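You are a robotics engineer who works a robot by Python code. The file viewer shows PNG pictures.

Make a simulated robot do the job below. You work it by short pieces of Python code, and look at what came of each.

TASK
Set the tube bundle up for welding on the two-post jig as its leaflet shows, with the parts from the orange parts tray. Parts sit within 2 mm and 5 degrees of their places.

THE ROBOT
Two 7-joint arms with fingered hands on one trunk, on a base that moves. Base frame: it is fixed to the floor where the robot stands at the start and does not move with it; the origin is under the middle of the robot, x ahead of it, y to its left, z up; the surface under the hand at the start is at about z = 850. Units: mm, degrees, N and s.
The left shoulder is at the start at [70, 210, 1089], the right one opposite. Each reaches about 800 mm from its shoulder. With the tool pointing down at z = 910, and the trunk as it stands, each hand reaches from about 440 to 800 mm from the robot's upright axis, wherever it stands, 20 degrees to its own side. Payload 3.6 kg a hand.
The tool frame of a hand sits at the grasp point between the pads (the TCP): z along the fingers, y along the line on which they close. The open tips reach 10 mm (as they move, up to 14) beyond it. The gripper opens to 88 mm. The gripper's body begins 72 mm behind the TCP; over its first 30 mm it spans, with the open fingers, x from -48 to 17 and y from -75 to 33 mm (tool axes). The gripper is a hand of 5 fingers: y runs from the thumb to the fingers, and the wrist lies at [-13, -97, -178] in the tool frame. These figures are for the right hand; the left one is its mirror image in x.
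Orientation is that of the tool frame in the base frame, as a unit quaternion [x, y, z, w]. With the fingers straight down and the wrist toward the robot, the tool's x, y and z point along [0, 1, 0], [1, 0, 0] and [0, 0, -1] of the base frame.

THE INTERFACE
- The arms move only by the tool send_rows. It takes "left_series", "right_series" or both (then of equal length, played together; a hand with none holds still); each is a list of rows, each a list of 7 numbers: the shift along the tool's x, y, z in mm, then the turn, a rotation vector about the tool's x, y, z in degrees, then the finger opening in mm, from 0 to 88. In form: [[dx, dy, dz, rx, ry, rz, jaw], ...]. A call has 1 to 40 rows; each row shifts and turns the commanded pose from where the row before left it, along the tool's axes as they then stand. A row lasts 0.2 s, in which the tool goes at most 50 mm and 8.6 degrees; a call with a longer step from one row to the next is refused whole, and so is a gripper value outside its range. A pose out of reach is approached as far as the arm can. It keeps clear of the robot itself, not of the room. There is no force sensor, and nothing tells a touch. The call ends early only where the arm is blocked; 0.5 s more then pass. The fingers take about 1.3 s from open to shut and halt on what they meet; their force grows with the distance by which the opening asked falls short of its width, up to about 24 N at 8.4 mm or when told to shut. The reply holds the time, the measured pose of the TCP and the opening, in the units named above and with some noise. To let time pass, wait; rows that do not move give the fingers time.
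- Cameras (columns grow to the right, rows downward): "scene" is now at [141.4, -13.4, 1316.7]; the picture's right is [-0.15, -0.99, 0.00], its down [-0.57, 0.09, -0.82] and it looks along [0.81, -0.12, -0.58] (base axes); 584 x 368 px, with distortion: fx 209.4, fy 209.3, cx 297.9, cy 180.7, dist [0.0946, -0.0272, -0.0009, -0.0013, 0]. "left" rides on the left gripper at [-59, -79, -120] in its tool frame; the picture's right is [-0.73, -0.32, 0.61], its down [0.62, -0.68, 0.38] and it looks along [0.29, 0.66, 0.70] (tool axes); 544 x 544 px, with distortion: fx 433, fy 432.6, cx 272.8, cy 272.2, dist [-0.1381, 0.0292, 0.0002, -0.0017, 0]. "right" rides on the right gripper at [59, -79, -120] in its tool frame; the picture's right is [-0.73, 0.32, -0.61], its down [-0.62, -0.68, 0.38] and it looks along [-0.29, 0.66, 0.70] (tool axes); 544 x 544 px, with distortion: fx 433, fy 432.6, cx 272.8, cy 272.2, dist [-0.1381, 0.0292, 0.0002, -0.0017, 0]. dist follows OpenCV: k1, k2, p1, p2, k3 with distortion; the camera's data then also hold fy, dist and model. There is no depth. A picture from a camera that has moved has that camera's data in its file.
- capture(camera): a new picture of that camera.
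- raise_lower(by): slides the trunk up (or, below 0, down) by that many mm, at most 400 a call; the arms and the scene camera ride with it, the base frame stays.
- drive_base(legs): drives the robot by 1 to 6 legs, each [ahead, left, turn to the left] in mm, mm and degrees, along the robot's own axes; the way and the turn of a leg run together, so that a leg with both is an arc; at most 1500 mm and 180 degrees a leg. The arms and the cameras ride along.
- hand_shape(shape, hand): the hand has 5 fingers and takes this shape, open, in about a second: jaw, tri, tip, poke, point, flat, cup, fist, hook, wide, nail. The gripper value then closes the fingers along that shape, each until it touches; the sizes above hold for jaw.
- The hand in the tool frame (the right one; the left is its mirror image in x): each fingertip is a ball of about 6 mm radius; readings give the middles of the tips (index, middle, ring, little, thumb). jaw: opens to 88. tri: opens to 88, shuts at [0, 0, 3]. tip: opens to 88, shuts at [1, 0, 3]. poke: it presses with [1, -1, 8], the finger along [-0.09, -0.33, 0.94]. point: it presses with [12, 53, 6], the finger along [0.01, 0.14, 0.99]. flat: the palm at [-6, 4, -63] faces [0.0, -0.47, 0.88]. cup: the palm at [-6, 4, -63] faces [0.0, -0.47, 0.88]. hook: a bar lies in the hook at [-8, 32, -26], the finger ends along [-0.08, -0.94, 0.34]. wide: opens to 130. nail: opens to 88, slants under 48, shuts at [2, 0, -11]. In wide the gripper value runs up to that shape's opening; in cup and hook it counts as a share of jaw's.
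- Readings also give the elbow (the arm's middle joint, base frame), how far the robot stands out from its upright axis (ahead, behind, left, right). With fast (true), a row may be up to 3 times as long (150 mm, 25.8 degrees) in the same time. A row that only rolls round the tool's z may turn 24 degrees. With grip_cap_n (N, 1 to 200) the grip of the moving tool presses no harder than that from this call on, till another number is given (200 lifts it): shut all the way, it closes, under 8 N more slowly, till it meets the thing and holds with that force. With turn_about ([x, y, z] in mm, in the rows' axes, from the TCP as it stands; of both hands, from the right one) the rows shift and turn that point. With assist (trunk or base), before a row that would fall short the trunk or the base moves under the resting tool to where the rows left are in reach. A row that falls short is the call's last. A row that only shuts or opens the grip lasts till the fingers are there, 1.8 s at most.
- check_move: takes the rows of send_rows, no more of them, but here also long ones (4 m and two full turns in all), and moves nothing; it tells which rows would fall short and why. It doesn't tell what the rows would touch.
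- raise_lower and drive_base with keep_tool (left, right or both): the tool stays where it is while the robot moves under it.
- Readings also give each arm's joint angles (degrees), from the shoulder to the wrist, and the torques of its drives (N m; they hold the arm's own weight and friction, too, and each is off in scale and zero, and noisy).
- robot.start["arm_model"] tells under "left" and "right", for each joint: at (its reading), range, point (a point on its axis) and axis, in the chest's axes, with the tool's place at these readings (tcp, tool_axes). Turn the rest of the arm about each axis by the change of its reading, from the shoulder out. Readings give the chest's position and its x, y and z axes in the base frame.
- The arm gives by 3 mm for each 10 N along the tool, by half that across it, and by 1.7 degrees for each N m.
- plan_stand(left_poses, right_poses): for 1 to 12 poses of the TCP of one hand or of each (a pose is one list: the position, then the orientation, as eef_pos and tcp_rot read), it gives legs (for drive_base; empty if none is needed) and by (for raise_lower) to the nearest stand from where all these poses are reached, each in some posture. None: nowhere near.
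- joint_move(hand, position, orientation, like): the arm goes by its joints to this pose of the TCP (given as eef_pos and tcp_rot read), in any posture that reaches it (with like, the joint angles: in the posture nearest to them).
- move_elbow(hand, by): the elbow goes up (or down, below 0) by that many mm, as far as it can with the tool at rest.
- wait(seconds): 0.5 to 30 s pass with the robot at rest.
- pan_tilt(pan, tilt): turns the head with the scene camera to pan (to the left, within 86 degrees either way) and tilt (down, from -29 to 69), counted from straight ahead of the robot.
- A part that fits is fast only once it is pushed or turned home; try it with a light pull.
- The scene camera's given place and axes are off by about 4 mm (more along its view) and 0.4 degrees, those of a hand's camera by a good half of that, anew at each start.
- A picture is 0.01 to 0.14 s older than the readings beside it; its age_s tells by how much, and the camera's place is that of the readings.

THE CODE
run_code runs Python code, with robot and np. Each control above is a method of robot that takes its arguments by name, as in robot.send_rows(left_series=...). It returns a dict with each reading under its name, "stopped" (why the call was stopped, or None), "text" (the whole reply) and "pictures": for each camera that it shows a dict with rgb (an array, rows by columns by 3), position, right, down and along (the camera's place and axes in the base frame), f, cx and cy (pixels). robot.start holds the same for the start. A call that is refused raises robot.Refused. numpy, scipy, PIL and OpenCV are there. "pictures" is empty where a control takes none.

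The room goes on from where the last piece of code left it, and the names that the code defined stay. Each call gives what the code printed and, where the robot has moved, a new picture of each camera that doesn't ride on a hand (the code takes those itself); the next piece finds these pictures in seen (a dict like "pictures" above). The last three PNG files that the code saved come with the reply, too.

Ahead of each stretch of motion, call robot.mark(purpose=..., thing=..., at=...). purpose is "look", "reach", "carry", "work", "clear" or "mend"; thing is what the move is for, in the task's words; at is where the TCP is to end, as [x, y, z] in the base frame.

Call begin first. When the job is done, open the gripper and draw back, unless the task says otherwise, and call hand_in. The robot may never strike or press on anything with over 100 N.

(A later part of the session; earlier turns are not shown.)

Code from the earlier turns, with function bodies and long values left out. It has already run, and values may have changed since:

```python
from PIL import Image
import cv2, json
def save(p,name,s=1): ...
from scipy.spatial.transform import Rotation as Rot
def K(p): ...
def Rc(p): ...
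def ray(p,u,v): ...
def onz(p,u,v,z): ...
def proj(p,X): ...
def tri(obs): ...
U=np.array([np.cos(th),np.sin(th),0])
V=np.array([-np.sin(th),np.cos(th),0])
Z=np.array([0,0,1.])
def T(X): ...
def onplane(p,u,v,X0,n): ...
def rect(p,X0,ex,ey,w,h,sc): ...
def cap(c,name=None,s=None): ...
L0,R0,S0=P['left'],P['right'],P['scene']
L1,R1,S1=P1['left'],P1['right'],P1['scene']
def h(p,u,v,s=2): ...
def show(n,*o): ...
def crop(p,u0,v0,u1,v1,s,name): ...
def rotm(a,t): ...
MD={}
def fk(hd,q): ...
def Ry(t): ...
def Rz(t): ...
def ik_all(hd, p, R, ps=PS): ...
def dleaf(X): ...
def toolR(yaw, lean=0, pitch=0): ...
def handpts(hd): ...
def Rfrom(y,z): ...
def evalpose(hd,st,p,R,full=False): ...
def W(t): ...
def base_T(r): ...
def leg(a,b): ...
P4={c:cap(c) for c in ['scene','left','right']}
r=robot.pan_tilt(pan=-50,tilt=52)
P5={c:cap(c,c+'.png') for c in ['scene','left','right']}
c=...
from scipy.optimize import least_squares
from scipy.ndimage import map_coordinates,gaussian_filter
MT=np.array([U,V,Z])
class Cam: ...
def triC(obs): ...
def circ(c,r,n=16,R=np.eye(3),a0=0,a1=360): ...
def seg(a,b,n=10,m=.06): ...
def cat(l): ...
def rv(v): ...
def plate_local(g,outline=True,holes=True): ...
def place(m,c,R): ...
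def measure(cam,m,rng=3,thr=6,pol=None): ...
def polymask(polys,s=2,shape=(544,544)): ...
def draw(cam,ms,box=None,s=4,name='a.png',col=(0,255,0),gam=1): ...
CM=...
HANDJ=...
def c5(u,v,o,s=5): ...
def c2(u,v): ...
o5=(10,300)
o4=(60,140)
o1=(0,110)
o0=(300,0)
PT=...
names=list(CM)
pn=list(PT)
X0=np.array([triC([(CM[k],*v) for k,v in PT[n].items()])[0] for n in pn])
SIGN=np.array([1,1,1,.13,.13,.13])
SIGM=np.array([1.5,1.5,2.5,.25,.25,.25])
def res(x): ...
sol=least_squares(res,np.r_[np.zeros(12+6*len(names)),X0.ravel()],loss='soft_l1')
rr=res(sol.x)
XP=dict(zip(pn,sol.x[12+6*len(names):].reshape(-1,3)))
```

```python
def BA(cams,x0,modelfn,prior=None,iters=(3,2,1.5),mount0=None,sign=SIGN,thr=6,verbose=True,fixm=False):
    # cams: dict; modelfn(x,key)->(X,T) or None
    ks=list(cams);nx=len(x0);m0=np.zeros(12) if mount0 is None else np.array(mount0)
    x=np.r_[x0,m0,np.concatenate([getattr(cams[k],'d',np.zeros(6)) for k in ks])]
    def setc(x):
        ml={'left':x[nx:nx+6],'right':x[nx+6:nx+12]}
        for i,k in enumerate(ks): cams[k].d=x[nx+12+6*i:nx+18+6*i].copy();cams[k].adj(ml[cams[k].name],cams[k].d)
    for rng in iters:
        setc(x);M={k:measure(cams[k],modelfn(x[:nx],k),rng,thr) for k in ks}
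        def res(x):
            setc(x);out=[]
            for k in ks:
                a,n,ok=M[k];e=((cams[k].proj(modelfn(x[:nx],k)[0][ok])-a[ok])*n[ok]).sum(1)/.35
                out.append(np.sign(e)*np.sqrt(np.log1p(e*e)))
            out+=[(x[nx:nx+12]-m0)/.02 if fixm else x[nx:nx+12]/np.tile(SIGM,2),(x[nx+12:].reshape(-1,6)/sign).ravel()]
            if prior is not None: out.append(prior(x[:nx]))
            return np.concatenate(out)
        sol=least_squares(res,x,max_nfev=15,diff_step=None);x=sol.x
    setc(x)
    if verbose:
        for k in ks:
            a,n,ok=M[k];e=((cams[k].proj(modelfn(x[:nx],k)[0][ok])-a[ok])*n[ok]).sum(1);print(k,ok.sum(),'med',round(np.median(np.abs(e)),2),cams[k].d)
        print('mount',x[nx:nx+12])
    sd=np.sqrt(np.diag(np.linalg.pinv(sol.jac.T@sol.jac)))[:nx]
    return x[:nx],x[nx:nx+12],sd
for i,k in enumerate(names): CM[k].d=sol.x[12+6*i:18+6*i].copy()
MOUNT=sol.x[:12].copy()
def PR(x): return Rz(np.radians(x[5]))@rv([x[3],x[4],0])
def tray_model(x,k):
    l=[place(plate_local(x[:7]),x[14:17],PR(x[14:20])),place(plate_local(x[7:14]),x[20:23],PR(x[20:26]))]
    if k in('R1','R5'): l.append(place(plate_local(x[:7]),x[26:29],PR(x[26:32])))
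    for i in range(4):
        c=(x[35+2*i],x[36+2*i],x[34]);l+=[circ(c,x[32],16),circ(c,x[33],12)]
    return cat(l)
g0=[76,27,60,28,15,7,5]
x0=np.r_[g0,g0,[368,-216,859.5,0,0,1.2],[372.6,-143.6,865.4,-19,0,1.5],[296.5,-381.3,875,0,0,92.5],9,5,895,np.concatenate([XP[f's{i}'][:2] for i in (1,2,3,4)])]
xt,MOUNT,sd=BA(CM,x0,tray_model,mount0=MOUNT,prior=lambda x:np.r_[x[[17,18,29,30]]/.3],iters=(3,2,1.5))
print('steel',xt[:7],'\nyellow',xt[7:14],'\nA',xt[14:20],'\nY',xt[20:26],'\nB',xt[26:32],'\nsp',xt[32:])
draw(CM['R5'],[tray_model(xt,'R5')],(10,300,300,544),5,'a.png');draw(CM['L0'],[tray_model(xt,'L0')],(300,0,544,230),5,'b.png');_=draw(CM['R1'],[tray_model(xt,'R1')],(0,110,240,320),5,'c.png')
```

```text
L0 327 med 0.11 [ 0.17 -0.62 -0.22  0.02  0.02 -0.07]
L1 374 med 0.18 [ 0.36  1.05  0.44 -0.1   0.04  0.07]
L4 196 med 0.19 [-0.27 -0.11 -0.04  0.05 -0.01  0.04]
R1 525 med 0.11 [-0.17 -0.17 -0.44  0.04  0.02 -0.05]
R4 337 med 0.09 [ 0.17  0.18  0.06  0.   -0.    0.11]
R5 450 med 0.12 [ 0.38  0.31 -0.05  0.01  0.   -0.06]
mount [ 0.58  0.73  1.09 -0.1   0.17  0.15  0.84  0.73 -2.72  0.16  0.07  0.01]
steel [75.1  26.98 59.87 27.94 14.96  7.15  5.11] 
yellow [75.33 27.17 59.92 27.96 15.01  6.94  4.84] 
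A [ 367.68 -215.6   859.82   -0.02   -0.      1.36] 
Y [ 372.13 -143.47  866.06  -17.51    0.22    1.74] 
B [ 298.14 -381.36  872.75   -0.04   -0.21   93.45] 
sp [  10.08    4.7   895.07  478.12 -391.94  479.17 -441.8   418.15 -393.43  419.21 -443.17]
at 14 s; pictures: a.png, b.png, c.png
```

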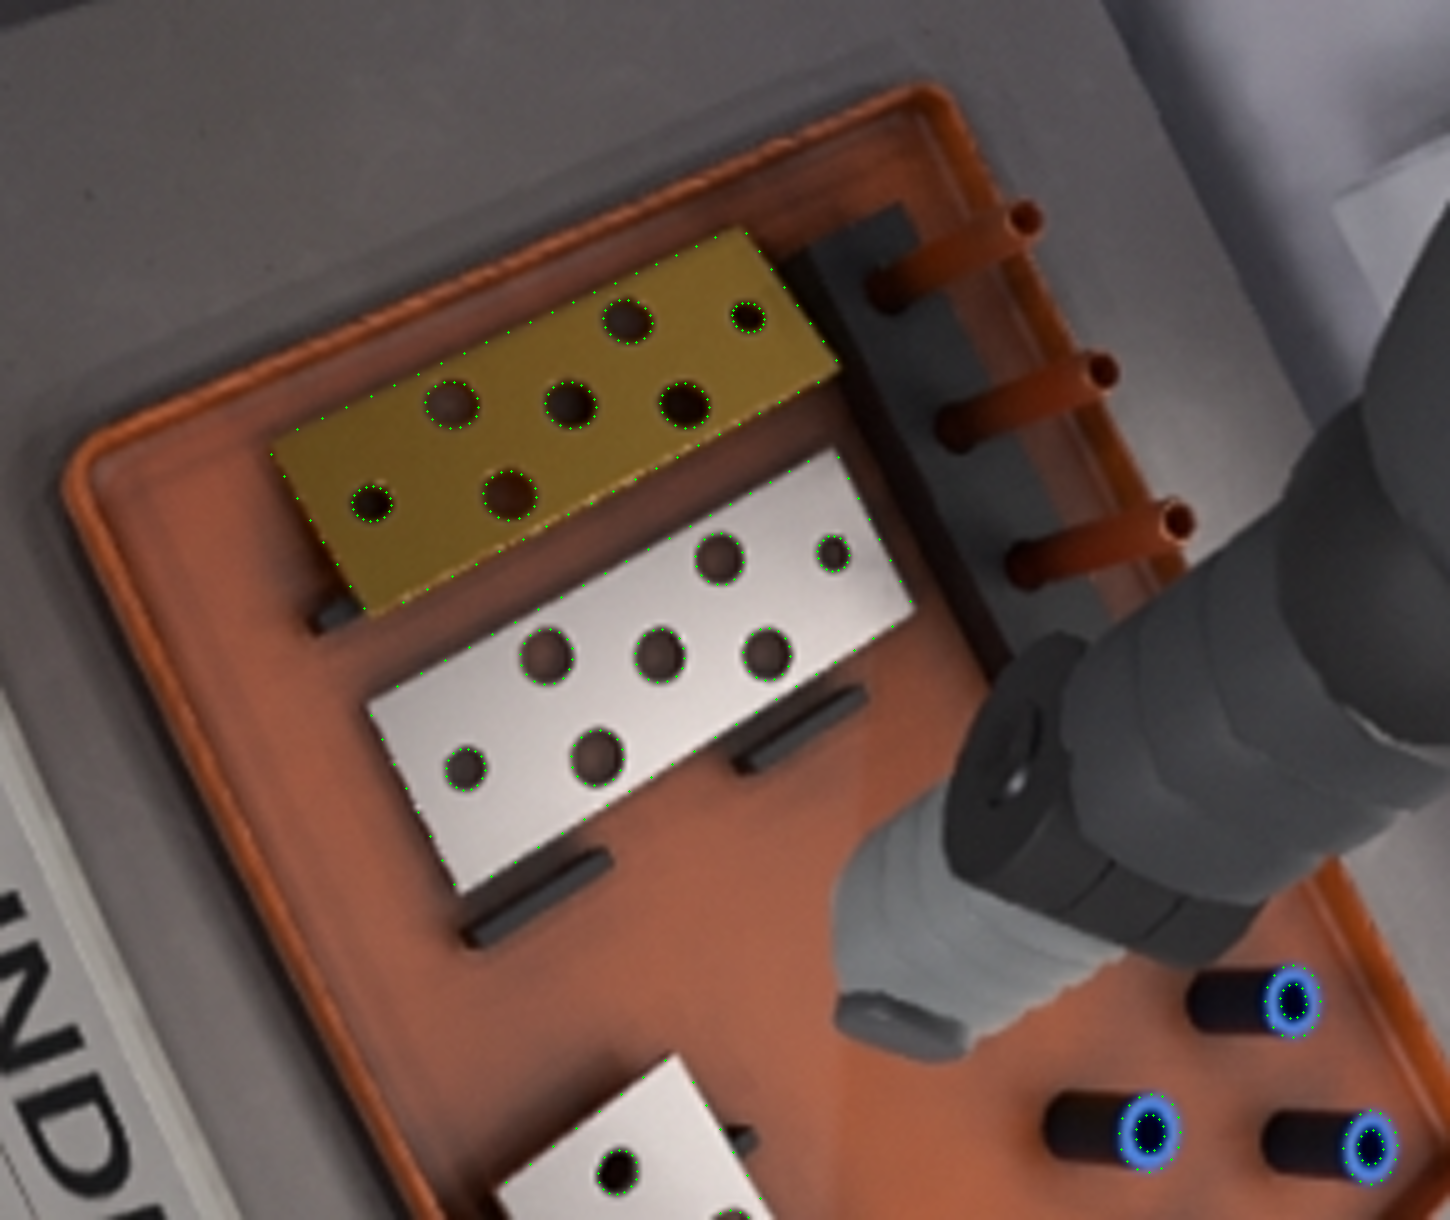

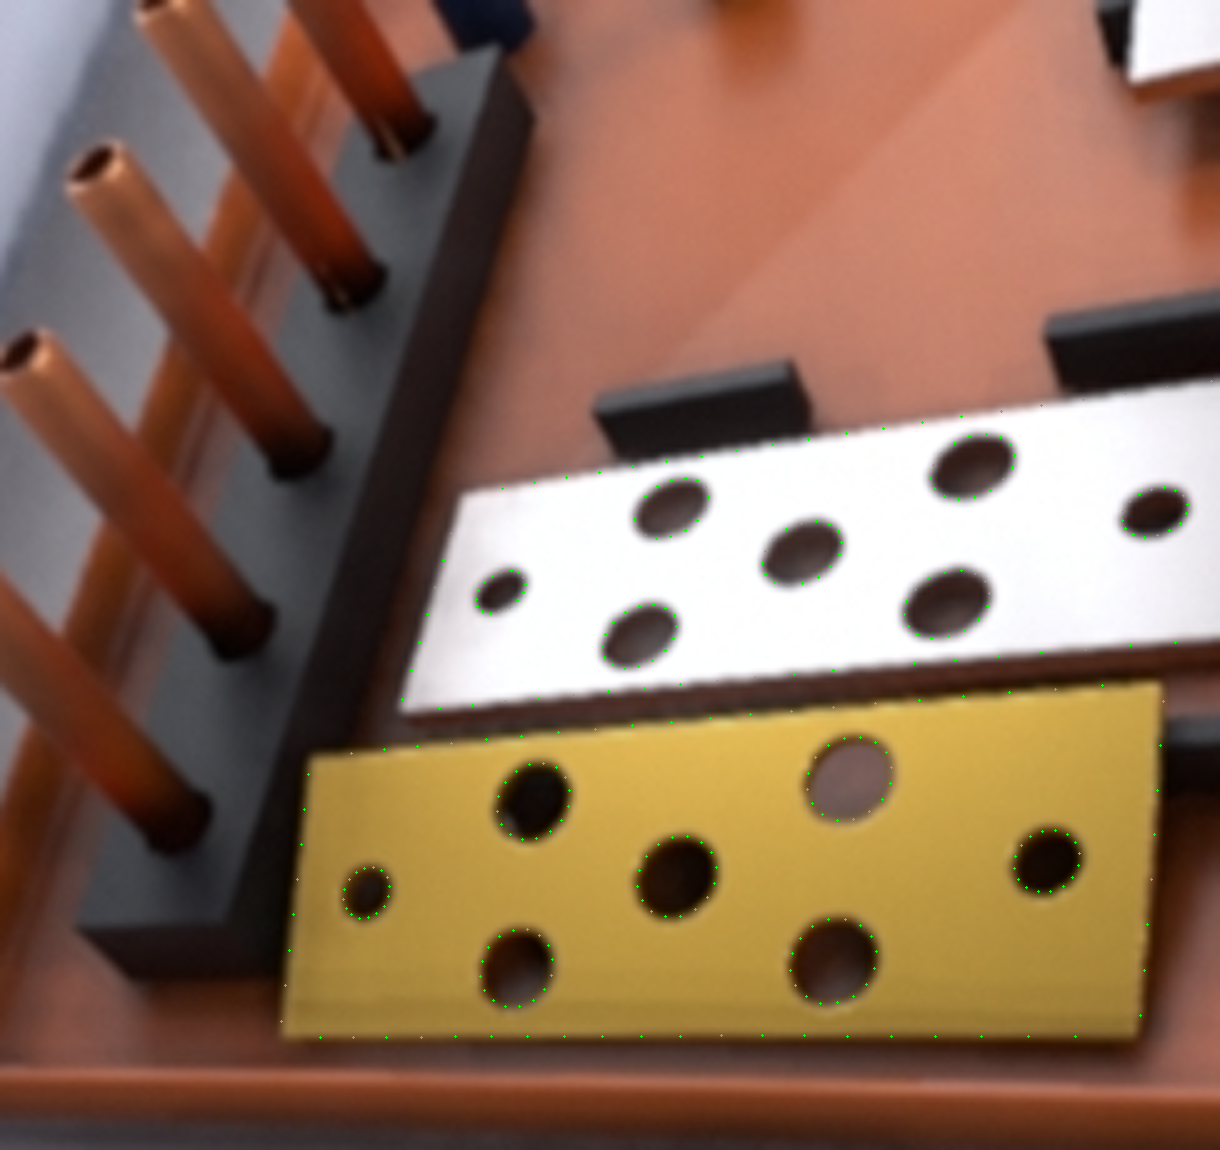

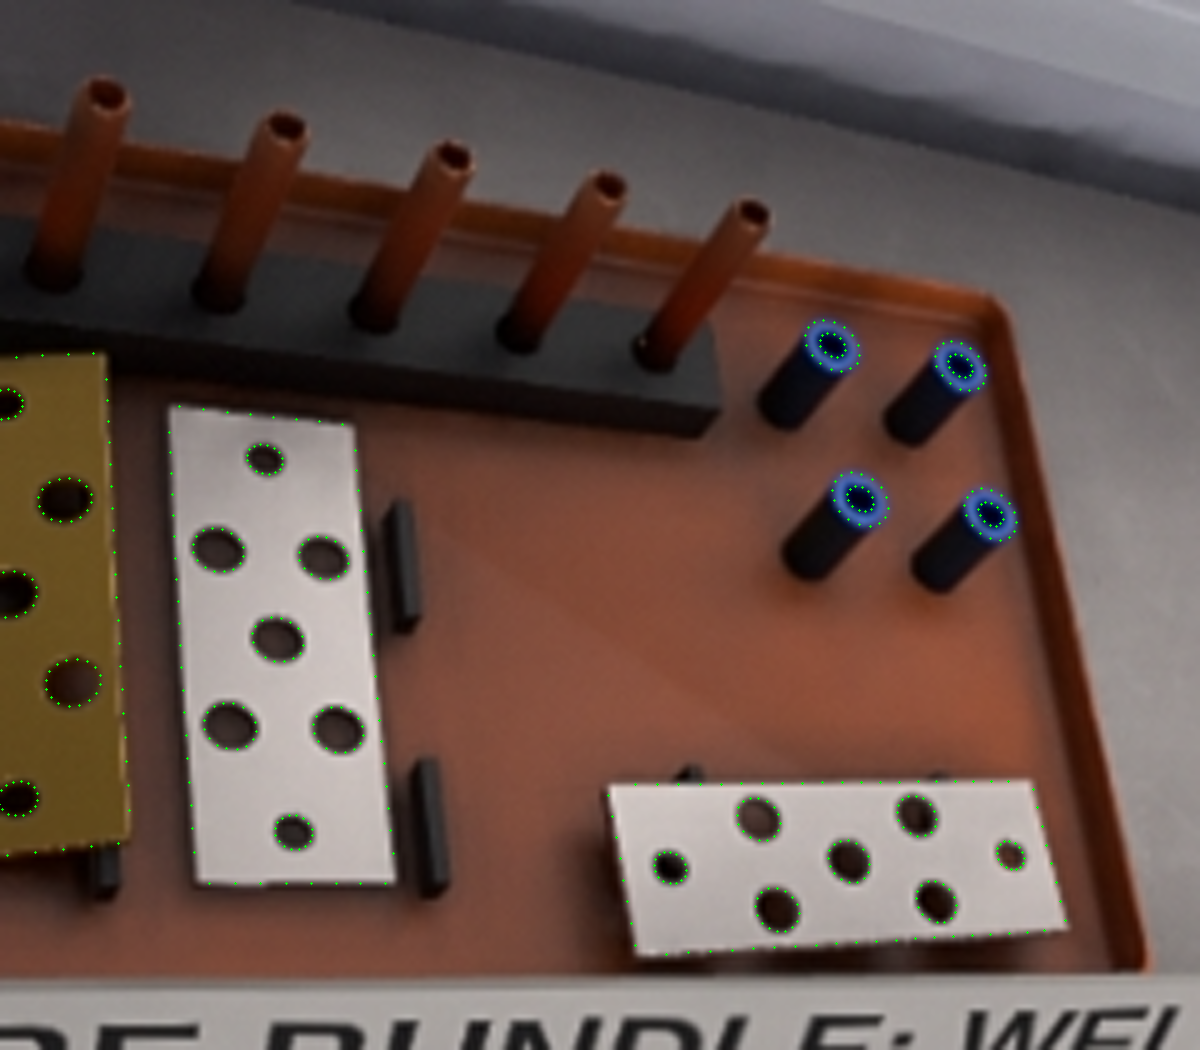

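```python
np.set_printoptions(precision=1,suppress=True,linewidth=170)
def chest(r): return T(r['chest position']),MT@Rot.from_matrix(np.array(r['chest axes']).T).as_matrix()
CH,CR=chest(r);print(CH,CR)
def clear_q(q,hd='right',CH_=None):
    C=CH if CH_ is None else CH_
    t,R,pts,_=fk(hd,q);S,E,Wr=pts[1],pts[3],pts[5];tt=np.linspace(0,1,9)[:,None]
    ua=(S+(E-S)*tt)@CR.T+C;fa=(E+(Wr-E)*tt)@CR.T+C;hp=handpts(hd);HP=(t+hp[:,:3]@R.T)@CR.T+C
    return min((dleaf(ua)-58).min(),(dleaf(fa)-50).min()),(dleaf(HP)-hp[:,3]).min()
def postures(p,R,hd='right',step=3,mincl=15,dz=0):
    C=CH+[0,0,dz];o=ik_all(hd,CR.T@(np.array(p)-C),CR.T@R)
    if o is None: print(' none');return
    Q,E,Wr,mg=o
    for q,e,m in list(zip(Q,E,mg))[::step]:
        c=clear_q(q,hd,C)
        if c[0]>mincl and m>3: print('  ',np.round(q),'elb',np.round(CR@e+C),'cl',round(c[0]),round(c[1]),'mg',round(m))
for n,p,R in [('A',(368,-216,863),toolR(91)),('jig yaw0 hi',(165,-650,1010),toolR(0)),('jig yaw0 lo',(165,-650,875),toolR(0)),('jig180 hi',(165,-650,1010),toolR(180)),('jig180 lo',(165,-650,875),toolR(180)),('B',(298,-381,873),toolR(183)),('t1',(472,-152,950),toolR(60)),('tj',(165,-650,1090),toolR(60)),('Yedge',(372,-143,868),toolR(91,0,17.5))]:
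    print(n,R[:,1]);postures(p,R)
```

```text
33.  -19.] elb [  32. -689. 1477.] cl 169 107 mg 14
   [  42.  130. -115.  130.  142.   24.  -40.] elb [ -29. -711. 1460.] cl 169 107 mg 14
   [  74.  143. -124.  130. -154.   20. -120.] elb [-140. -722. 1385.] cl 169 108 mg 4
jig yaw0 lo [1. 0. 0.]
   [-60.  17.  41. 110.  45. -33.   2.] elb [-198. -647. 1174.] cl 136 76 mg 6
   [-51.   9.  48. 110.  48. -42. -12.] elb [-207. -603. 1134.] cl 135 76 mg 15
   [-41.   1.  56. 110.  48. -51. -24.] elb [-201. -556. 1098.] cl 135 76 mg 24
   [-31.  -5.  65. 110.  46. -60. -34.] elb [-180. -509. 1068.] cl 130 76 mg 18
   [-19.  -9.  76. 110.  42. -69. -44.] elb [-147. -464. 1046.] cl 116 75 mg 12
   [ -7. -11.  87. 110.  37. -77. -54.] elb [-103. -426. 1034.] cl 94 75 mg 4
   [123.  80. 137. 110. 133.  54.  -7.] elb [ 139. -668. 1337.] cl 135 76 mg 10
   [ -51.    9.   48.  110. -132.   42.  168.] elb [-207. -603. 1134.] cl 135 76 mg 4
   [ -41.    1.   56.  110. -132.   51.  156.] elb [-201. -556. 1098.] cl 135 76 mg 16
   [ -31.   -5.   65.  110. -134.   60.  146.] elb [-180. -509. 1068.] cl 130 75 mg 18
   [ -19.   -9.   76.  110. -138.   69.  136.] elb [-147. -464. 1046.] cl 116 75 mg 12
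   [  -7.  -11.   87.  110. -143.   77.  126.] elb [-103. -426. 1034.] cl 94 75 mg 4
   [ -1.  96. -93. 110. -48. -48. 166.] elb [ 106. -691. 1342.] cl 135 76 mg 6
   [-57. 100. -43. 110. 133.  54.  -7.] elb [ 139. -668. 1337.] cl 135 76 mg 9
   [  32.   97. -122.  110.  131.   45.  -18.] elb [  89. -701. 1342.] cl 136 76 mg 25
jig180 hi [-1.  0.  0.]
   [  87.   16.  117.  105. -120.  -69.  103.] elb [ 246. -373. 1311.] cl 100 100 mg 12
   [  98.   22.  123.  105. -132.  -60.  111.] elb [ 250. -402. 1361.] cl 117 100 mg 21
   [ 109.   29.  127.  105. -147.  -52.  122.] elb [ 245. -440. 1403.] cl 128 100 mg 17
   [139.  50. 133. 105. 161. -48. 165.] elb [ 190. -567. 1463.] cl 135 101 mg 3
   [ 80.  13. 112. 105.  67.  77. -81.] elb [ 238. -360. 1276.] cl 86 100 mg 4
   [ 91.  18. 119. 105.  56.  66. -75.] elb [ 248. -381. 1328.] cl 107 100 mg 15
   [102.  24. 124. 105.  43.  57. -66.] elb [ 249. -413. 1376.] cl 121 100 mg 23
   [112.  31. 129. 105.  27.  50. -53.] elb [ 241. -454. 1415.] cl 130 100 mg 18
   [123.  39. 132. 105.   8.  46. -38.] elb [ 224. -501. 1444.] cl 135 101 mg 15
   [135.  47. 133. 105. -13.  46. -21.] elb [ 200. -550. 1460.] cl 135 101 mg 14
   [148.  55. 132. 105. -32.  51.  -6.] elb [ 169. -599. 1463.] cl 135 101 mg 15
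   [166.  62. 127. 105. -47.  59.   6.] elb [ 134. -643. 1451.] cl 135 101 mg 4
   [  10.  112.  -66.  105.  121.  -69. -166.] elb [  98. -680. 1427.] cl 135 102 mg 6
   [-57. 141. -48. 105.   8.  46. -38.] elb [ 224. -501. 1444.] cl 135 101 mg 6
   [-45. 133. -47. 105. -13.  46. -21.] elb [ 200. -550. 1460.] cl 135 101 mg 14
   [-32. 125. -48. 105. -32.  51.  -6.] elb [ 169. -599. 1463.] cl 135 101 mg 22
   [-14. 118. -53. 105. -47.  59.   6.] elb [ 134. -643. 1451.] cl 135 101 mg 22
   [ 10. 112. -66. 105. -59.  69.  14.] elb [  98. -680. 1427.] cl 135 101 mg 12
jig180 lo [-1.  0.  0.]
   [  73.   24.  136.   87. -117.  -60.  115.] elb [ 235. -414. 1240.] cl 34 119 mg 11
   [  81.   31.  143.   87. -132.  -52.  122.] elb [ 245. -446. 1274.] cl 53 119 mg 4
   [ -23.   88.  -36.   87.  110.  -66. -165.] elb [ 116. -682. 1302.] cl 116 120 mg 7
   [ -48.   78.    0.   87.   98.  -76. -162.] elb [  80. -698. 1274.] cl 118 120 mg 5
   [ 68.  19. 130.  87.  72.  67. -68.] elb [ 224. -397. 1215.] cl 21 119 mg 14
   [ 76.  26. 138.  87.  58.  57. -63.] elb [ 240. -424. 1251.] cl 41 119 mg 9
   [-44.  85. -11.  87. -74.  69.  16.] elb [ 104. -688. 1294.] cl 117 120 mg 12
B [-1.  -0.1  0. ]
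   [  82.    2.  143.   64. -129.  -73.  159.] elb [ 213. -294. 1270.] cl 75 145 mg 4
   [  78.   45. -134.   64.  135.  -70. -153.] elb [ 240. -481. 1270.] cl 90 145 mg 11
   [  69.   49. -115.   64.  121.  -77. -148.] elb [ 228. -504. 1247.] cl 73 145 mg 4
   [ 78.  -2. 135.  64.  60.  77. -24.] elb [ 201. -281. 1255.] cl 64 145 mg 4
   [  75.   47. -128.   64.  -50.   72.   29.] elb [ 236. -490. 1263.] cl 85 145 mg 9
t1 [0.5 0.9 0. ]
   [ 63. -14.  79.  51. -30. -64. -78.] elb [ 152. -245. 1206.] cl 32 178 mg 9
   [ 70. -14.  94.  51. -41. -61. -84.] elb [ 160. -238. 1230.] cl 52 178 mg 9
   [ 76. -13. 109.  51. -51. -56. -89.] elb [ 171. -238. 1254.] cl 73 178 mg 10
   [ 82. -10. 124.  51. -62. -50. -93.] elb [ 183. -244. 1277.] cl 92 178 mg 13
   [ 87.  -6. 138.  51. -74. -44. -97.] elb [ 196. -256. 1297.] cl 110 178 mg 9
   [  84.   30. -132.   51.  145.  -19.  -37.] elb [ 247. -397. 1291.] cl 127 179 mg 15
   [  78.   33. -115.   51.  120.  -24.  -25.] elb [ 244. -413. 1270.] cl 109 179 mg 32
   [ 71.  35. -97.  51. 102. -30. -20.] elb [ 238. -424. 1246.] cl 87 179 mg 49
   [ 63.  35. -79.  51.  88. -37. -19.] elb [ 229. -428. 1222.] cl 60 179 mg 44
   [ 56.  33. -61.  51.  75. -43. -21.] elb [ 218. -427. 1198.] cl 34 179 mg 38
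   [ 59. -13.  69.  51. 157.  66. 107.] elb [ 149. -252. 1190.] cl 18 178 mg 7
   [ 65. -14.  84.  51. 146.  63. 100.] elb [ 155. -242. 1214.] cl 39 178 mg 9
   [ 72. -14.  99.  51. 136.  59.  94.] elb [ 163. -237. 1238.] cl 59 178 mg 9
   [ 78. -12. 114.  51. 125.  54.  89.] elb [ 174. -239. 1262.] cl 79 178 mg 11
   [ 83.  -9. 129.  51. 114.  48.  85.] elb [ 187. -247. 1284.] cl 98 178 mg 14
   [ 88.  -4. 143.  51. 103.  42.  82.] elb [ 200. -261. 1302.] cl 114 178 mg 4
   [  84.   30. -132.   51.  -35.   19.  143.] elb [ 247. -397. 1291.] cl 127 179 mg 15
   [  78.   33. -115.   51.  -60.   24.  155.] elb [ 244. -413. 1270.] cl 109 179 mg 17
   [ 71.  35. -97.  51. -78.  30. 160.] elb [ 238. -424. 1246.] cl 87 179 mg 12
   [ 63.  35. -79.  51. -92.  37. 161.] elb [ 229. -428. 1222.] cl 60 179 mg 11
   [  56.   33.  -61.   51. -105.   43.  159.] elb [ 218. -427. 1198.] cl 34 179 mg 13
tj [0.5 0.9 0. ]
   [152.  45.  95. 116.  65.  67.   8.] elb [ 150. -579. 1511.] cl 249 102 mg 14
   [ -10.  135.  -89.  116. -126.  -55. -165.] elb [ 101. -612. 1530.] cl 249 102 mg 7
   [   7.  135.  -94.  116. -141.  -46. -153.] elb [  48. -644. 1533.] cl 249 102 mg 12
   [  63.  141. -103.  116.  146.  -44.  -91.] elb [-112. -716. 1435.] cl 249 103 mg 6
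   [-28. 135. -85. 116.  65.  67.   8.] elb [ 150. -579. 1511.] cl 249 102 mg 12
   [-10. 135. -89. 116.  54.  55.  15.] elb [ 101. -612. 1530.] cl 249 103 mg 12
   [  7. 135. -94. 116.  39.  46.  27.] elb [  48. -644. 1533.] cl 249 103 mg 12
   [ 25. 136. -97. 116.  19.  40.  43.] elb [  -6. -673. 1520.] cl 249 103 mg 11
   [  41.  138. -100.  116.   -5.   38.   64.] elb [ -56. -696. 1492.] cl 249 103 mg 9
   [  58.  141. -102.  116.  -27.   42.   83.] elb [ -99. -712. 1451.] cl 249 103 mg 6
   [  73.  143. -103.  116.  -45.   50.   98.] elb [-133. -721. 1400.] cl 249 103 mg 4
Yedge [-0.   1.  -0.3]
   [  68.  -19.  107.   45.  -69.  -60. -100.] elb [ 138. -222. 1219.] cl 20 142 mg 4
   [  74.  -16.  123.   45.  -82.  -54. -102.] elb [ 152. -225. 1238.] cl 34 142 mg 7
   [  78.  -13.  138.   45.  -96.  -48. -102.] elb [ 166. -233. 1254.] cl 48 142 mg 9
   [  79.   17. -142.   45.  151.  -33.  -59.] elb [ 227. -336. 1259.] cl 80 142 mg 5
   [  75.   21. -126.   45.  131.  -37.  -51.] elb [ 227. -353. 1243.] cl 73 143 mg 21
   [  69.   24. -110.   45.  113.  -42.  -46.] elb [ 224. -367. 1225.] cl 61 143 mg 37
   [ 63.  25. -94.  45.  98. -47. -44.] elb [ 217. -377. 1205.] cl 41 143 mg 34
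   [ 57.  24. -78.  45.  84. -53. -44.] elb [ 207. -381. 1185.] cl 18 143 mg 28
   [ 70. -18. 112.  45. 107.  58.  79.] elb [ 143. -222. 1225.] cl 25 141 mg 5
   [ 75. -15. 128.  45.  94.  52.  78.] elb [ 156. -227. 1243.] cl 39 142 mg 8
   [ 79. -11. 143.  45.  80.  46.  78.] elb [ 171. -236. 1259.] cl 52 142 mg 4
   [  78.   18. -137.   45.  -36.   34.  124.] elb [ 227. -342. 1254.] cl 78 142 mg 10
   [  73.   22. -121.   45.  -56.   38.  131.] elb [ 227. -358. 1238.] cl 69 143 mg 26
   [  68.   24. -105.   45.  -72.   43.  135.] elb [ 222. -371. 1219.] cl 55 143 mg 37
   [ 61.  25. -89.  45. -87.  49. 136.] elb [ 214. -379. 1199.] cl 33 143 mg 32
at 14 s; pictures: none, as the robot has not moved
```

```python
from scipy.spatial.transform import Slerp
from scipy.interpolate import CubicSpline,PchipInterpolator
LOG=[]
def pose(r,hd='right'): return T(r[hd+'_eef_pos']),MT@Rot.from_quat(r[hd+'_tcp_rot']).as_matrix()
class St: pass
S=St();S.r=r;S.p,S.R=pose(r);S.R=toolR(32.1);S.jaw=88
def ang(A,B): return np.degrees(Rot.from_matrix(A.T@B).magnitude())
def path(wps,p0=None,R0=None,v=45,w=8,ease=True,smooth=True):
    # wps: list of (p,R); returns poses per row
    p0=S.p if p0 is None else p0;R0=S.R if R0 is None else R0
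    Ps=[np.array(p0,float)]+[np.array(p,float) for p,_ in wps];Rs=[R0]
    for _,R in wps: Rs.append(Rs[-1] if R is None else R)
    d=[max(np.linalg.norm(Ps[i+1]-Ps[i])/v,ang(Rs[i],Rs[i+1])/w,1e-3) for i in range(len(wps))];s=np.r_[0,np.cumsum(d)]
    f=PchipInterpolator(s,np.array(Ps)) if smooth and len(wps)>1 else (lambda t:np.array([np.interp(t,s,np.array(Ps)[:,i]) for i in range(3)]).T)
    sl=Slerp(s,Rot.from_matrix(np.array(Rs)))
    ss=np.linspace(0,s[-1],400);pp=f(ss);rr=sl(ss)
    c=np.r_[0,np.cumsum(np.maximum(np.linalg.norm(np.diff(pp,axis=0),axis=1)/v,np.degrees((rr[:-1].inv()*rr[1:]).magnitude())/w)+1e-9)]
    n=max(int(np.ceil(c[-1]+(1.2 if ease and c[-1]>1.5 else 0))),1);wt=np.ones(n)
    if ease and n>2: wt[0]=.5;wt[-1]=.3
    t=np.clip(np.interp(np.cumsum(wt)/wt.sum()*c[-1],c,ss),0,s[-1])
    return list(zip(f(t),sl(t).as_matrix()))
def rows_of(ps,jaw,p0=None,R0=None):
    p=S.p if p0 is None else p0;R=S.R if R0 is None else R0;out=[]
    js=np.linspace(S.jaw,jaw,len(ps)+1)[1:] if np.isscalar(jaw) else jaw
    for (p1,R1),j in zip(ps,js):
        out.append([float(x) for x in np.r_[R.T@(p1-p),np.degrees(Rot.from_matrix(R.T@R1).as_rotvec()),j]]);p,R=p1,R1
    return out
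def sim(ps,q0=None,hd='right',Wt=np.ones(7),C=None):
    q=np.array(S.r[hd+'_joint angles'] if q0 is None else q0,float);rg=MD[hd]['rng'];out=[];C=CH if C is None else C
    for p,R in ps:
        pc=CR.T@(p-C);Rc_=CR.T@R
        for it in range(30):
            t,Rr,pts,ax=fk(hd,q);e=np.r_[pc-t,200*Rot.from_matrix(Rc_@Rr.T).as_rotvec()]
            if np.linalg.norm(e)<.1:break
            J=np.r_[np.cross(ax,t-pts).T,200*ax.T];w=Wt.copy()
            for _ in range(3):
                dq=np.degrees(w*(J.T@np.linalg.solve((J*w)@J.T+25*np.eye(6),e)));dq*=min(1,4/np.abs(dq).max())
                bad=(q+dq>rg[:,1])|(q+dq<rg[:,0])
                if not bad.any():break
                w[bad]=1e-5
            q=np.clip(q+dq,rg[:,0],rg[:,1])
        out.append((q.copy(),np.linalg.norm(e),clear_q(q,hd,C),CR@pts[3]+C))
    return out
def psim(ps,step=3,**k):
    o=sim(ps,**k)
    for i,(q,e,c,E) in enumerate(o):
        if i%step==0 or i==len(o)-1: print(i,np.round(ps[i][0]),np.round(q),'err',round(e,1),'cl',np.round(c),'elb',np.round(E))
    print('min clearance',np.round(np.min([x[2] for x in o],0)),'max err',round(max(x[1] for x in o),1))
    return o[-1][0]
def report(r):
    global CH,CR
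    S.r=r;CH,CR=chest(r);p,R=pose(r);q=r['right_joint angles']
    print('t',r['t'],'stop',r['stopped'],'tcp',p,'d',p-S.p,'dR',np.degrees(Rot.from_matrix(R@S.R.T).as_rotvec()).round(1),'open',r['right_opening'])
    print(' q',q,'elb',T(r['right_elbow']),'cl',np.round(clear_q(q)),'chest',CH,'tq',r['right_joint torques'])
def send(ps,jaw=None,**k):
    jaw=S.jaw if jaw is None else jaw
    rows=rows_of(ps,jaw);r=robot.send_rows(right_series=rows,**k)
    S.p,S.R=np.array(ps[-1][0]),ps[-1][1];S.jaw=rows[-1][6];LOG.append((S.p,S.R,r));report(r)
    extra=[l for l in r['text'].split('\n') if not any(l.startswith(x) for x in('t:','left_','right_','trunk travel','robot x','stands out','chest','head pan'))]
    if extra:print(extra)
    return r
def mark(pu,th_,p): robot.mark(purpose=pu,thing=th_,at=[float(x) for x in W(p)])
print(pose(r)[0],ang(pose(r)[1],S.R))
ps=path([((360,-225,1120),toolR(91.4))]);q=psim(ps)
ps2=path([((360,-216,865),None)],*ps[-1]);psim(ps2,q0=q)
mark('reach','steel plate',(360,-216,865))
r=robot.hand_shape(shape='tri',hand='right');print(r['right_fingertips'],r['right_opening'])
print(robot.check_move(right_series=rows_of(ps,70))['text'])
```

```text
[ 232.3 -168.1 1327.5] 0.16510731783720964
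0 [ 240. -172. 1314.] [ 129.   52. -103.  124.   85.  -77.   69.] err 0.0 cl [247. 205.] elb [ 205. -528. 1468.]
3 [ 290. -194. 1234.] [ 118.   63. -108.  121.   84.  -58.   34.] err 0.0 cl [218. 149.] elb [ 208. -573. 1406.]
6 [ 339. -216. 1155.] [ 104.   65. -109.  105.  103.  -47.  -15.] err 0.0 cl [194. 148.] elb [ 213. -576. 1367.]
8 [ 360. -225. 1120.] [  97.   63. -107.   95.  115.  -48.  -38.] err 0.0 cl [180. 147.] elb [ 220. -564. 1351.]
min clearance [180. 141.] max err 0.1
0 [ 360. -224. 1098.] [  95.   63. -108.   95.  115.  -45.  -40.] err 0.0 cl [174. 132.] elb [ 222. -561. 1343.]
3 [ 360. -220.  966.] [  77.   55. -108.   83.  119.  -32.  -53.] err 0.0 cl [108.  98.] elb [ 231. -527. 1287.]
6 [ 360. -216.  865.] [  61.   45. -100.   65.  128.  -29.  -70.] err 0.0 cl [ 50. 143.] elb [ 222. -489. 1219.]
min clearance [50. 96.] max err 0.0
[[7.4, 48.7, 1.9], [-6.6, 49.9, 2.5], [-20.8, -4.9, -41.6], [-30.2, -6.6, -46.0], [-0.1, -49.2, 1.3]] 86.3
every row is in reach
right fingertips at the last pose, as now bent (base frame): [[661.0, 18.0, 1119.0], [671.0, 28.0, 1118.0], [718.0, -4.0, 1163.0], [727.0, 0.0, 1167.0], [732.0, -52.0, 1120.0]]
at 15 s; pictures: scene
```

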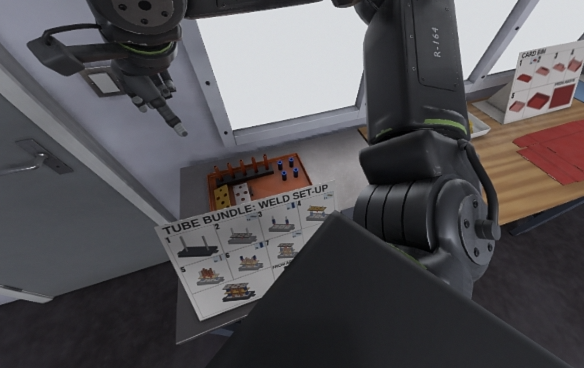

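```python
S.jaw=86.3
r=send(ps,62);print(r['right_fingertips'])
def look(name=None,c='right'):
    p=cap(c,name);cm=Cam(p,c);cm.adj(MOUNT[6:] if c=='right' else MOUNT[:6]);cm.tp=S.p.copy();cm.tR=S.R.copy();cm.r=S.r;return cm
C6=look('right.png');S6=cap('scene','scene.png')
```

```text
t 18.5 stop None tcp [ 358.8 -228.6 1121.5] d [-1.2 -3.6  1.5] dR [-0.  -0.1 -0.3] open 61.8
 q [100.9, 63.9, -111.3, 97.0, 115.6, -46.4, -38.1] elb [ 216.7 -570.4 1358.3] cl [187. 146.] chest [-223.9 -287.4 1339.2] tq [13.77, -1.39, 4.1, 0.62, 0.21, 0.29, 0.08]
["right joints allow a turn about the tool's z of: [150.0, -50.0]"]
[[7.0, 36.9, 4.3], [-7.2, 37.7, 3.2], [-20.7, -6.6, -46.3], [-31.5, -7.8, -51.8], [-0.1, -38.6, 1.8]]
at 18 s; pictures: scene, right.png, scene.png
```

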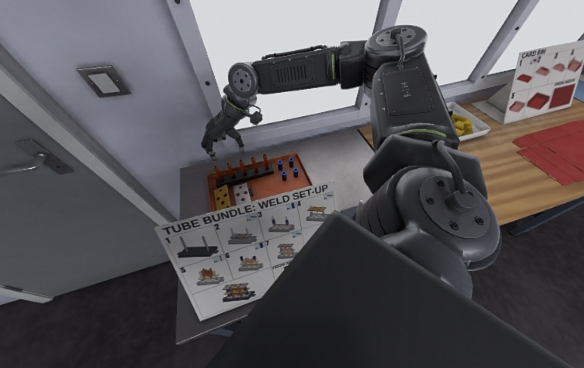

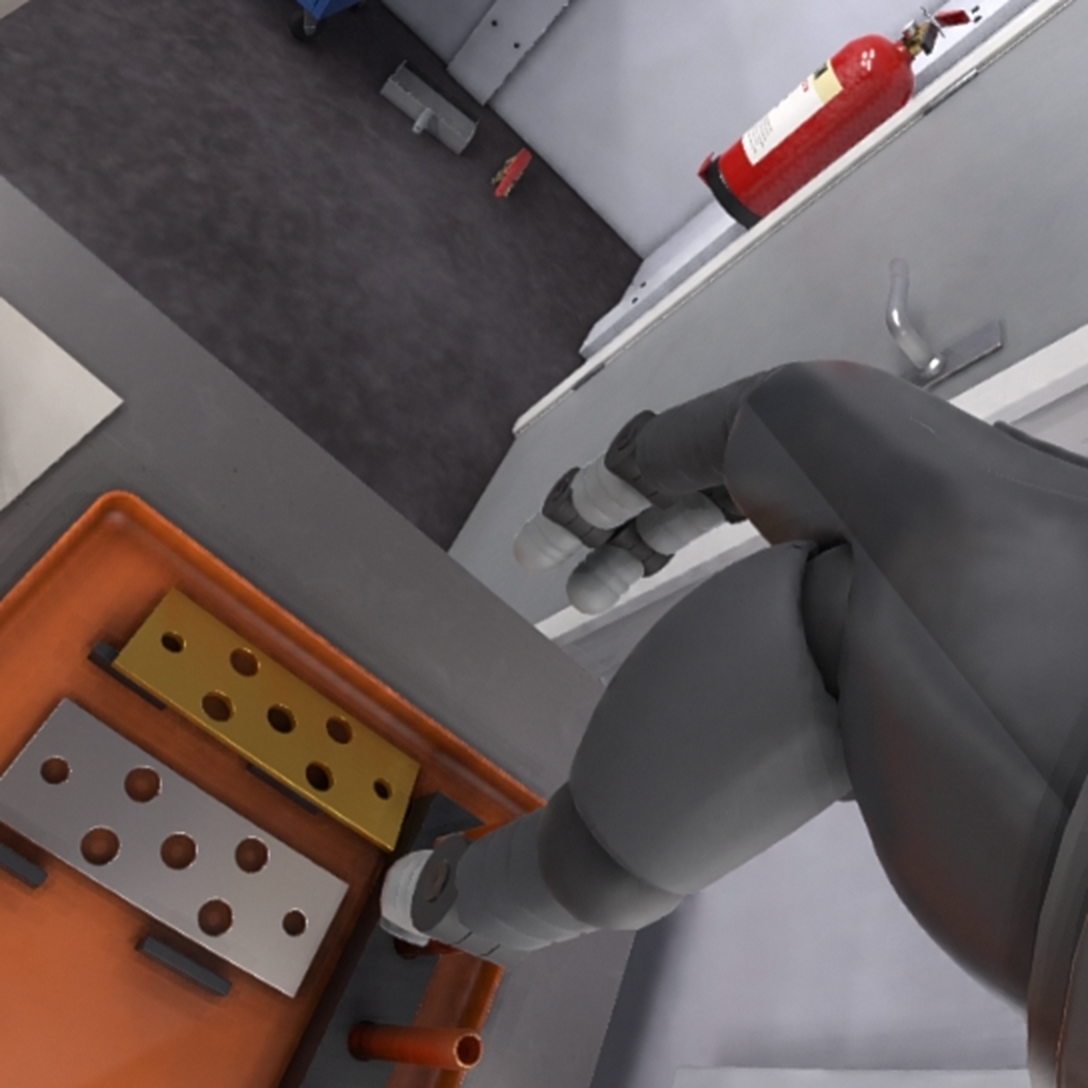

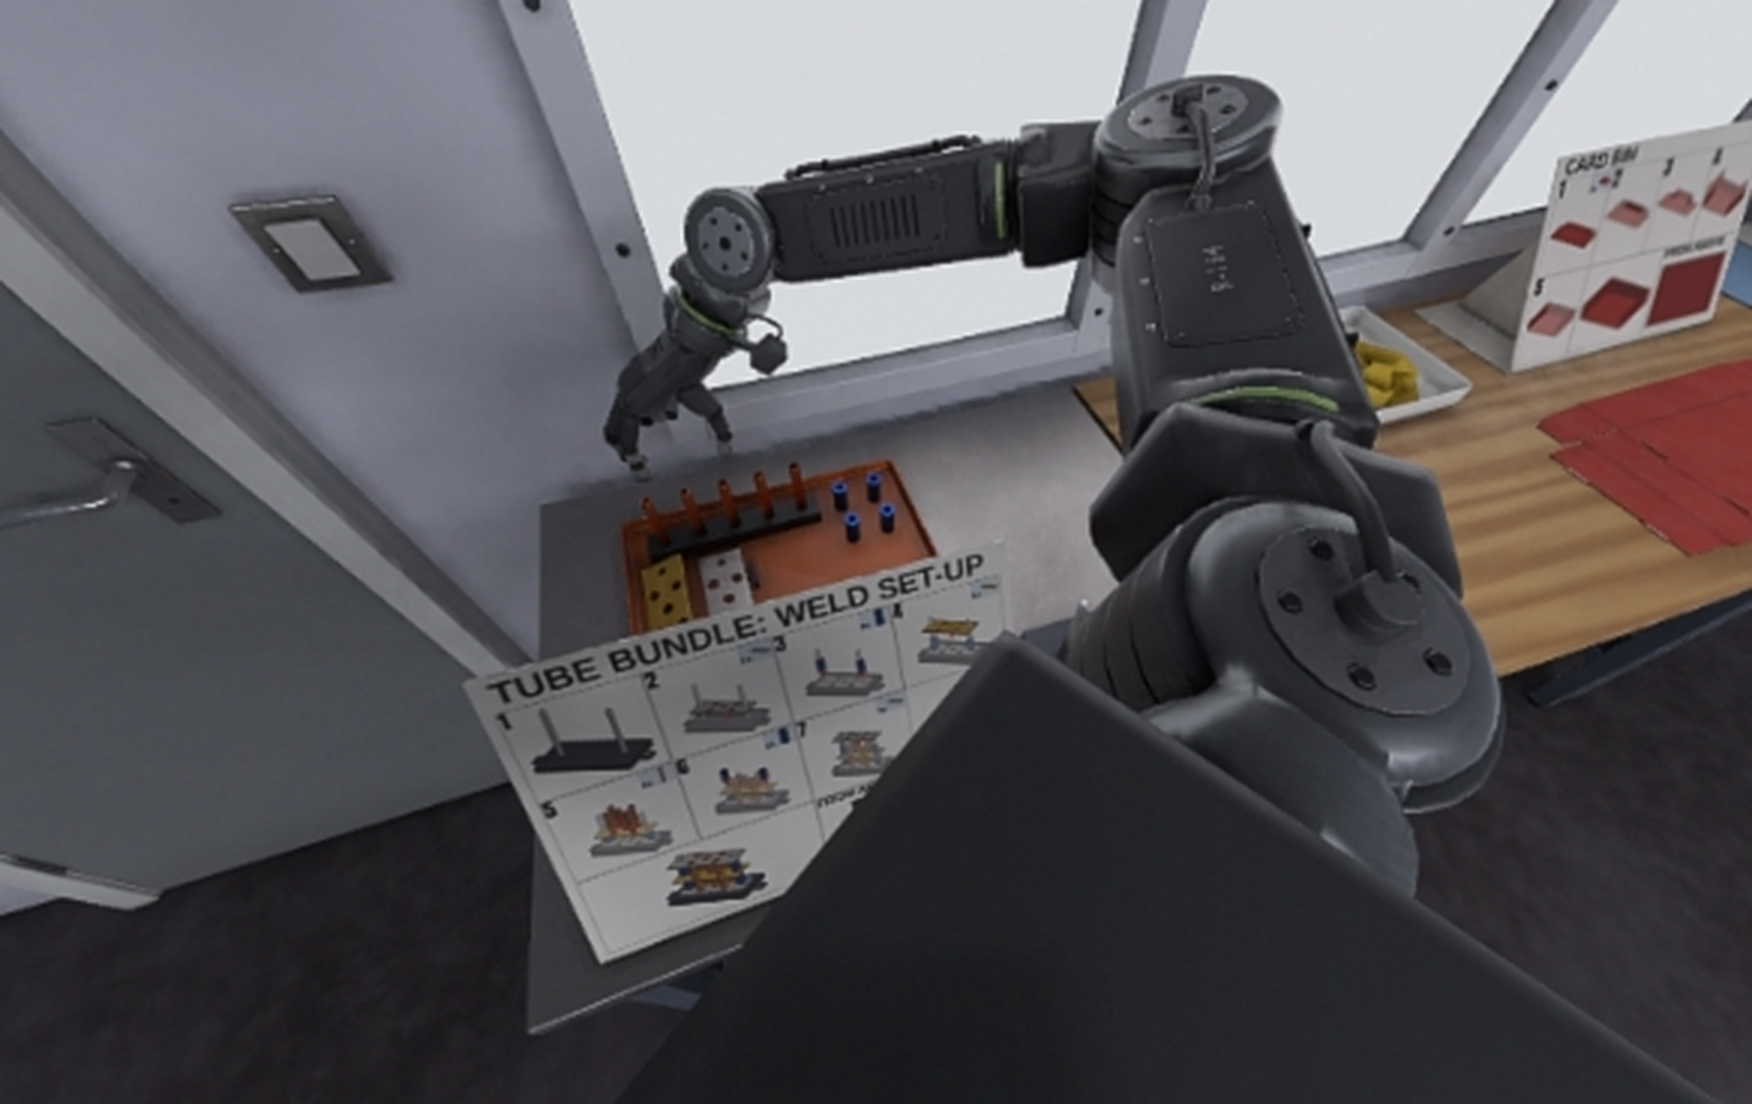

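```python
HANDT=[(372,870),(440,830),(565,780),(580,700),(640,600),(580,625),(500,560),(560,470),(640,400),(780,350),(1088,420),(1088,1088),(1020,1020),(850,810),(690,905),(520,970),(400,950)]
C6.mask=polymask([HANDT]);CM['R6']=C6
def tray_model2(x,k):
    l=[place(plate_local(x[:7]),x[14:17],PR(x[14:20])),place(plate_local(x[7:14]),x[20:23],PR(x[20:26]))]
    if k in('R1','R5'): l.append(place(plate_local(x[:7]),x[26:29],PR(x[26:32])))
    if k in('L1','R1','R4','R5'):
      for i in range(4):
        c=(x[35+2*i],x[36+2*i],x[34]);l+=[circ(c,x[32],16),circ(c,x[33],12)]
    return cat(l)
np.set_printoptions(precision=2,suppress=True,linewidth=170)
xt,MOUNT,sd=BA(CM,xt,tray_model2,mount0=MOUNT,prior=lambda x:np.r_[x[[17,18,29,30]]/.3],iters=(5,3,1.5))
print('steel',xt[:7],'\nyellow',xt[7:14],'\nA',xt[14:20],'\nY',xt[20:26],'\nB',xt[26:32],'\nsp',xt[32:])
_=draw(C6,[],(0,270,250,520),6,'a.png',gam=.7)
```

```text
L0 327 med 0.1 [ 0.2  -0.62 -0.02  0.05  0.03 -0.06]
L1 374 med 0.2 [ 0.32  1.07  0.41 -0.11  0.03  0.06]
L4 196 med 0.2 [-0.26 -0.07 -0.1   0.04 -0.    0.04]
R1 525 med 0.11 [-0.25 -0.22 -0.4   0.04  0.04 -0.02]
R4 337 med 0.09 [ 0.26  0.27 -0.06 -0.01 -0.    0.12]
R5 450 med 0.12 [ 0.49  0.49  0.01 -0.02 -0.02 -0.03]
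R6 327 med 0.13 [ 0.07 -0.27  0.08  0.03 -0.   -0.08]
mount [ 0.57  0.84  1.81 -0.06  0.22  0.15  1.29  0.62 -2.33  0.14  0.04 -0.02]
steel [75.07 27.02 59.87 27.95 14.98  7.2   5.17] 
yellow [75.14 27.2  59.84 27.95 14.99  6.97  4.89] 
A [ 367.81 -216.14  859.35    0.07   -0.02    1.35] 
Y [ 372.3  -143.97  865.55  -17.41    0.09    1.74] 
B [ 298.21 -381.96  872.29    0.01   -0.17   93.39] 
sp [  10.08    4.71  894.62  478.24 -392.53  479.28 -442.42  418.27 -394.03  419.34 -443.82]
at 18 s; pictures: a.png
```

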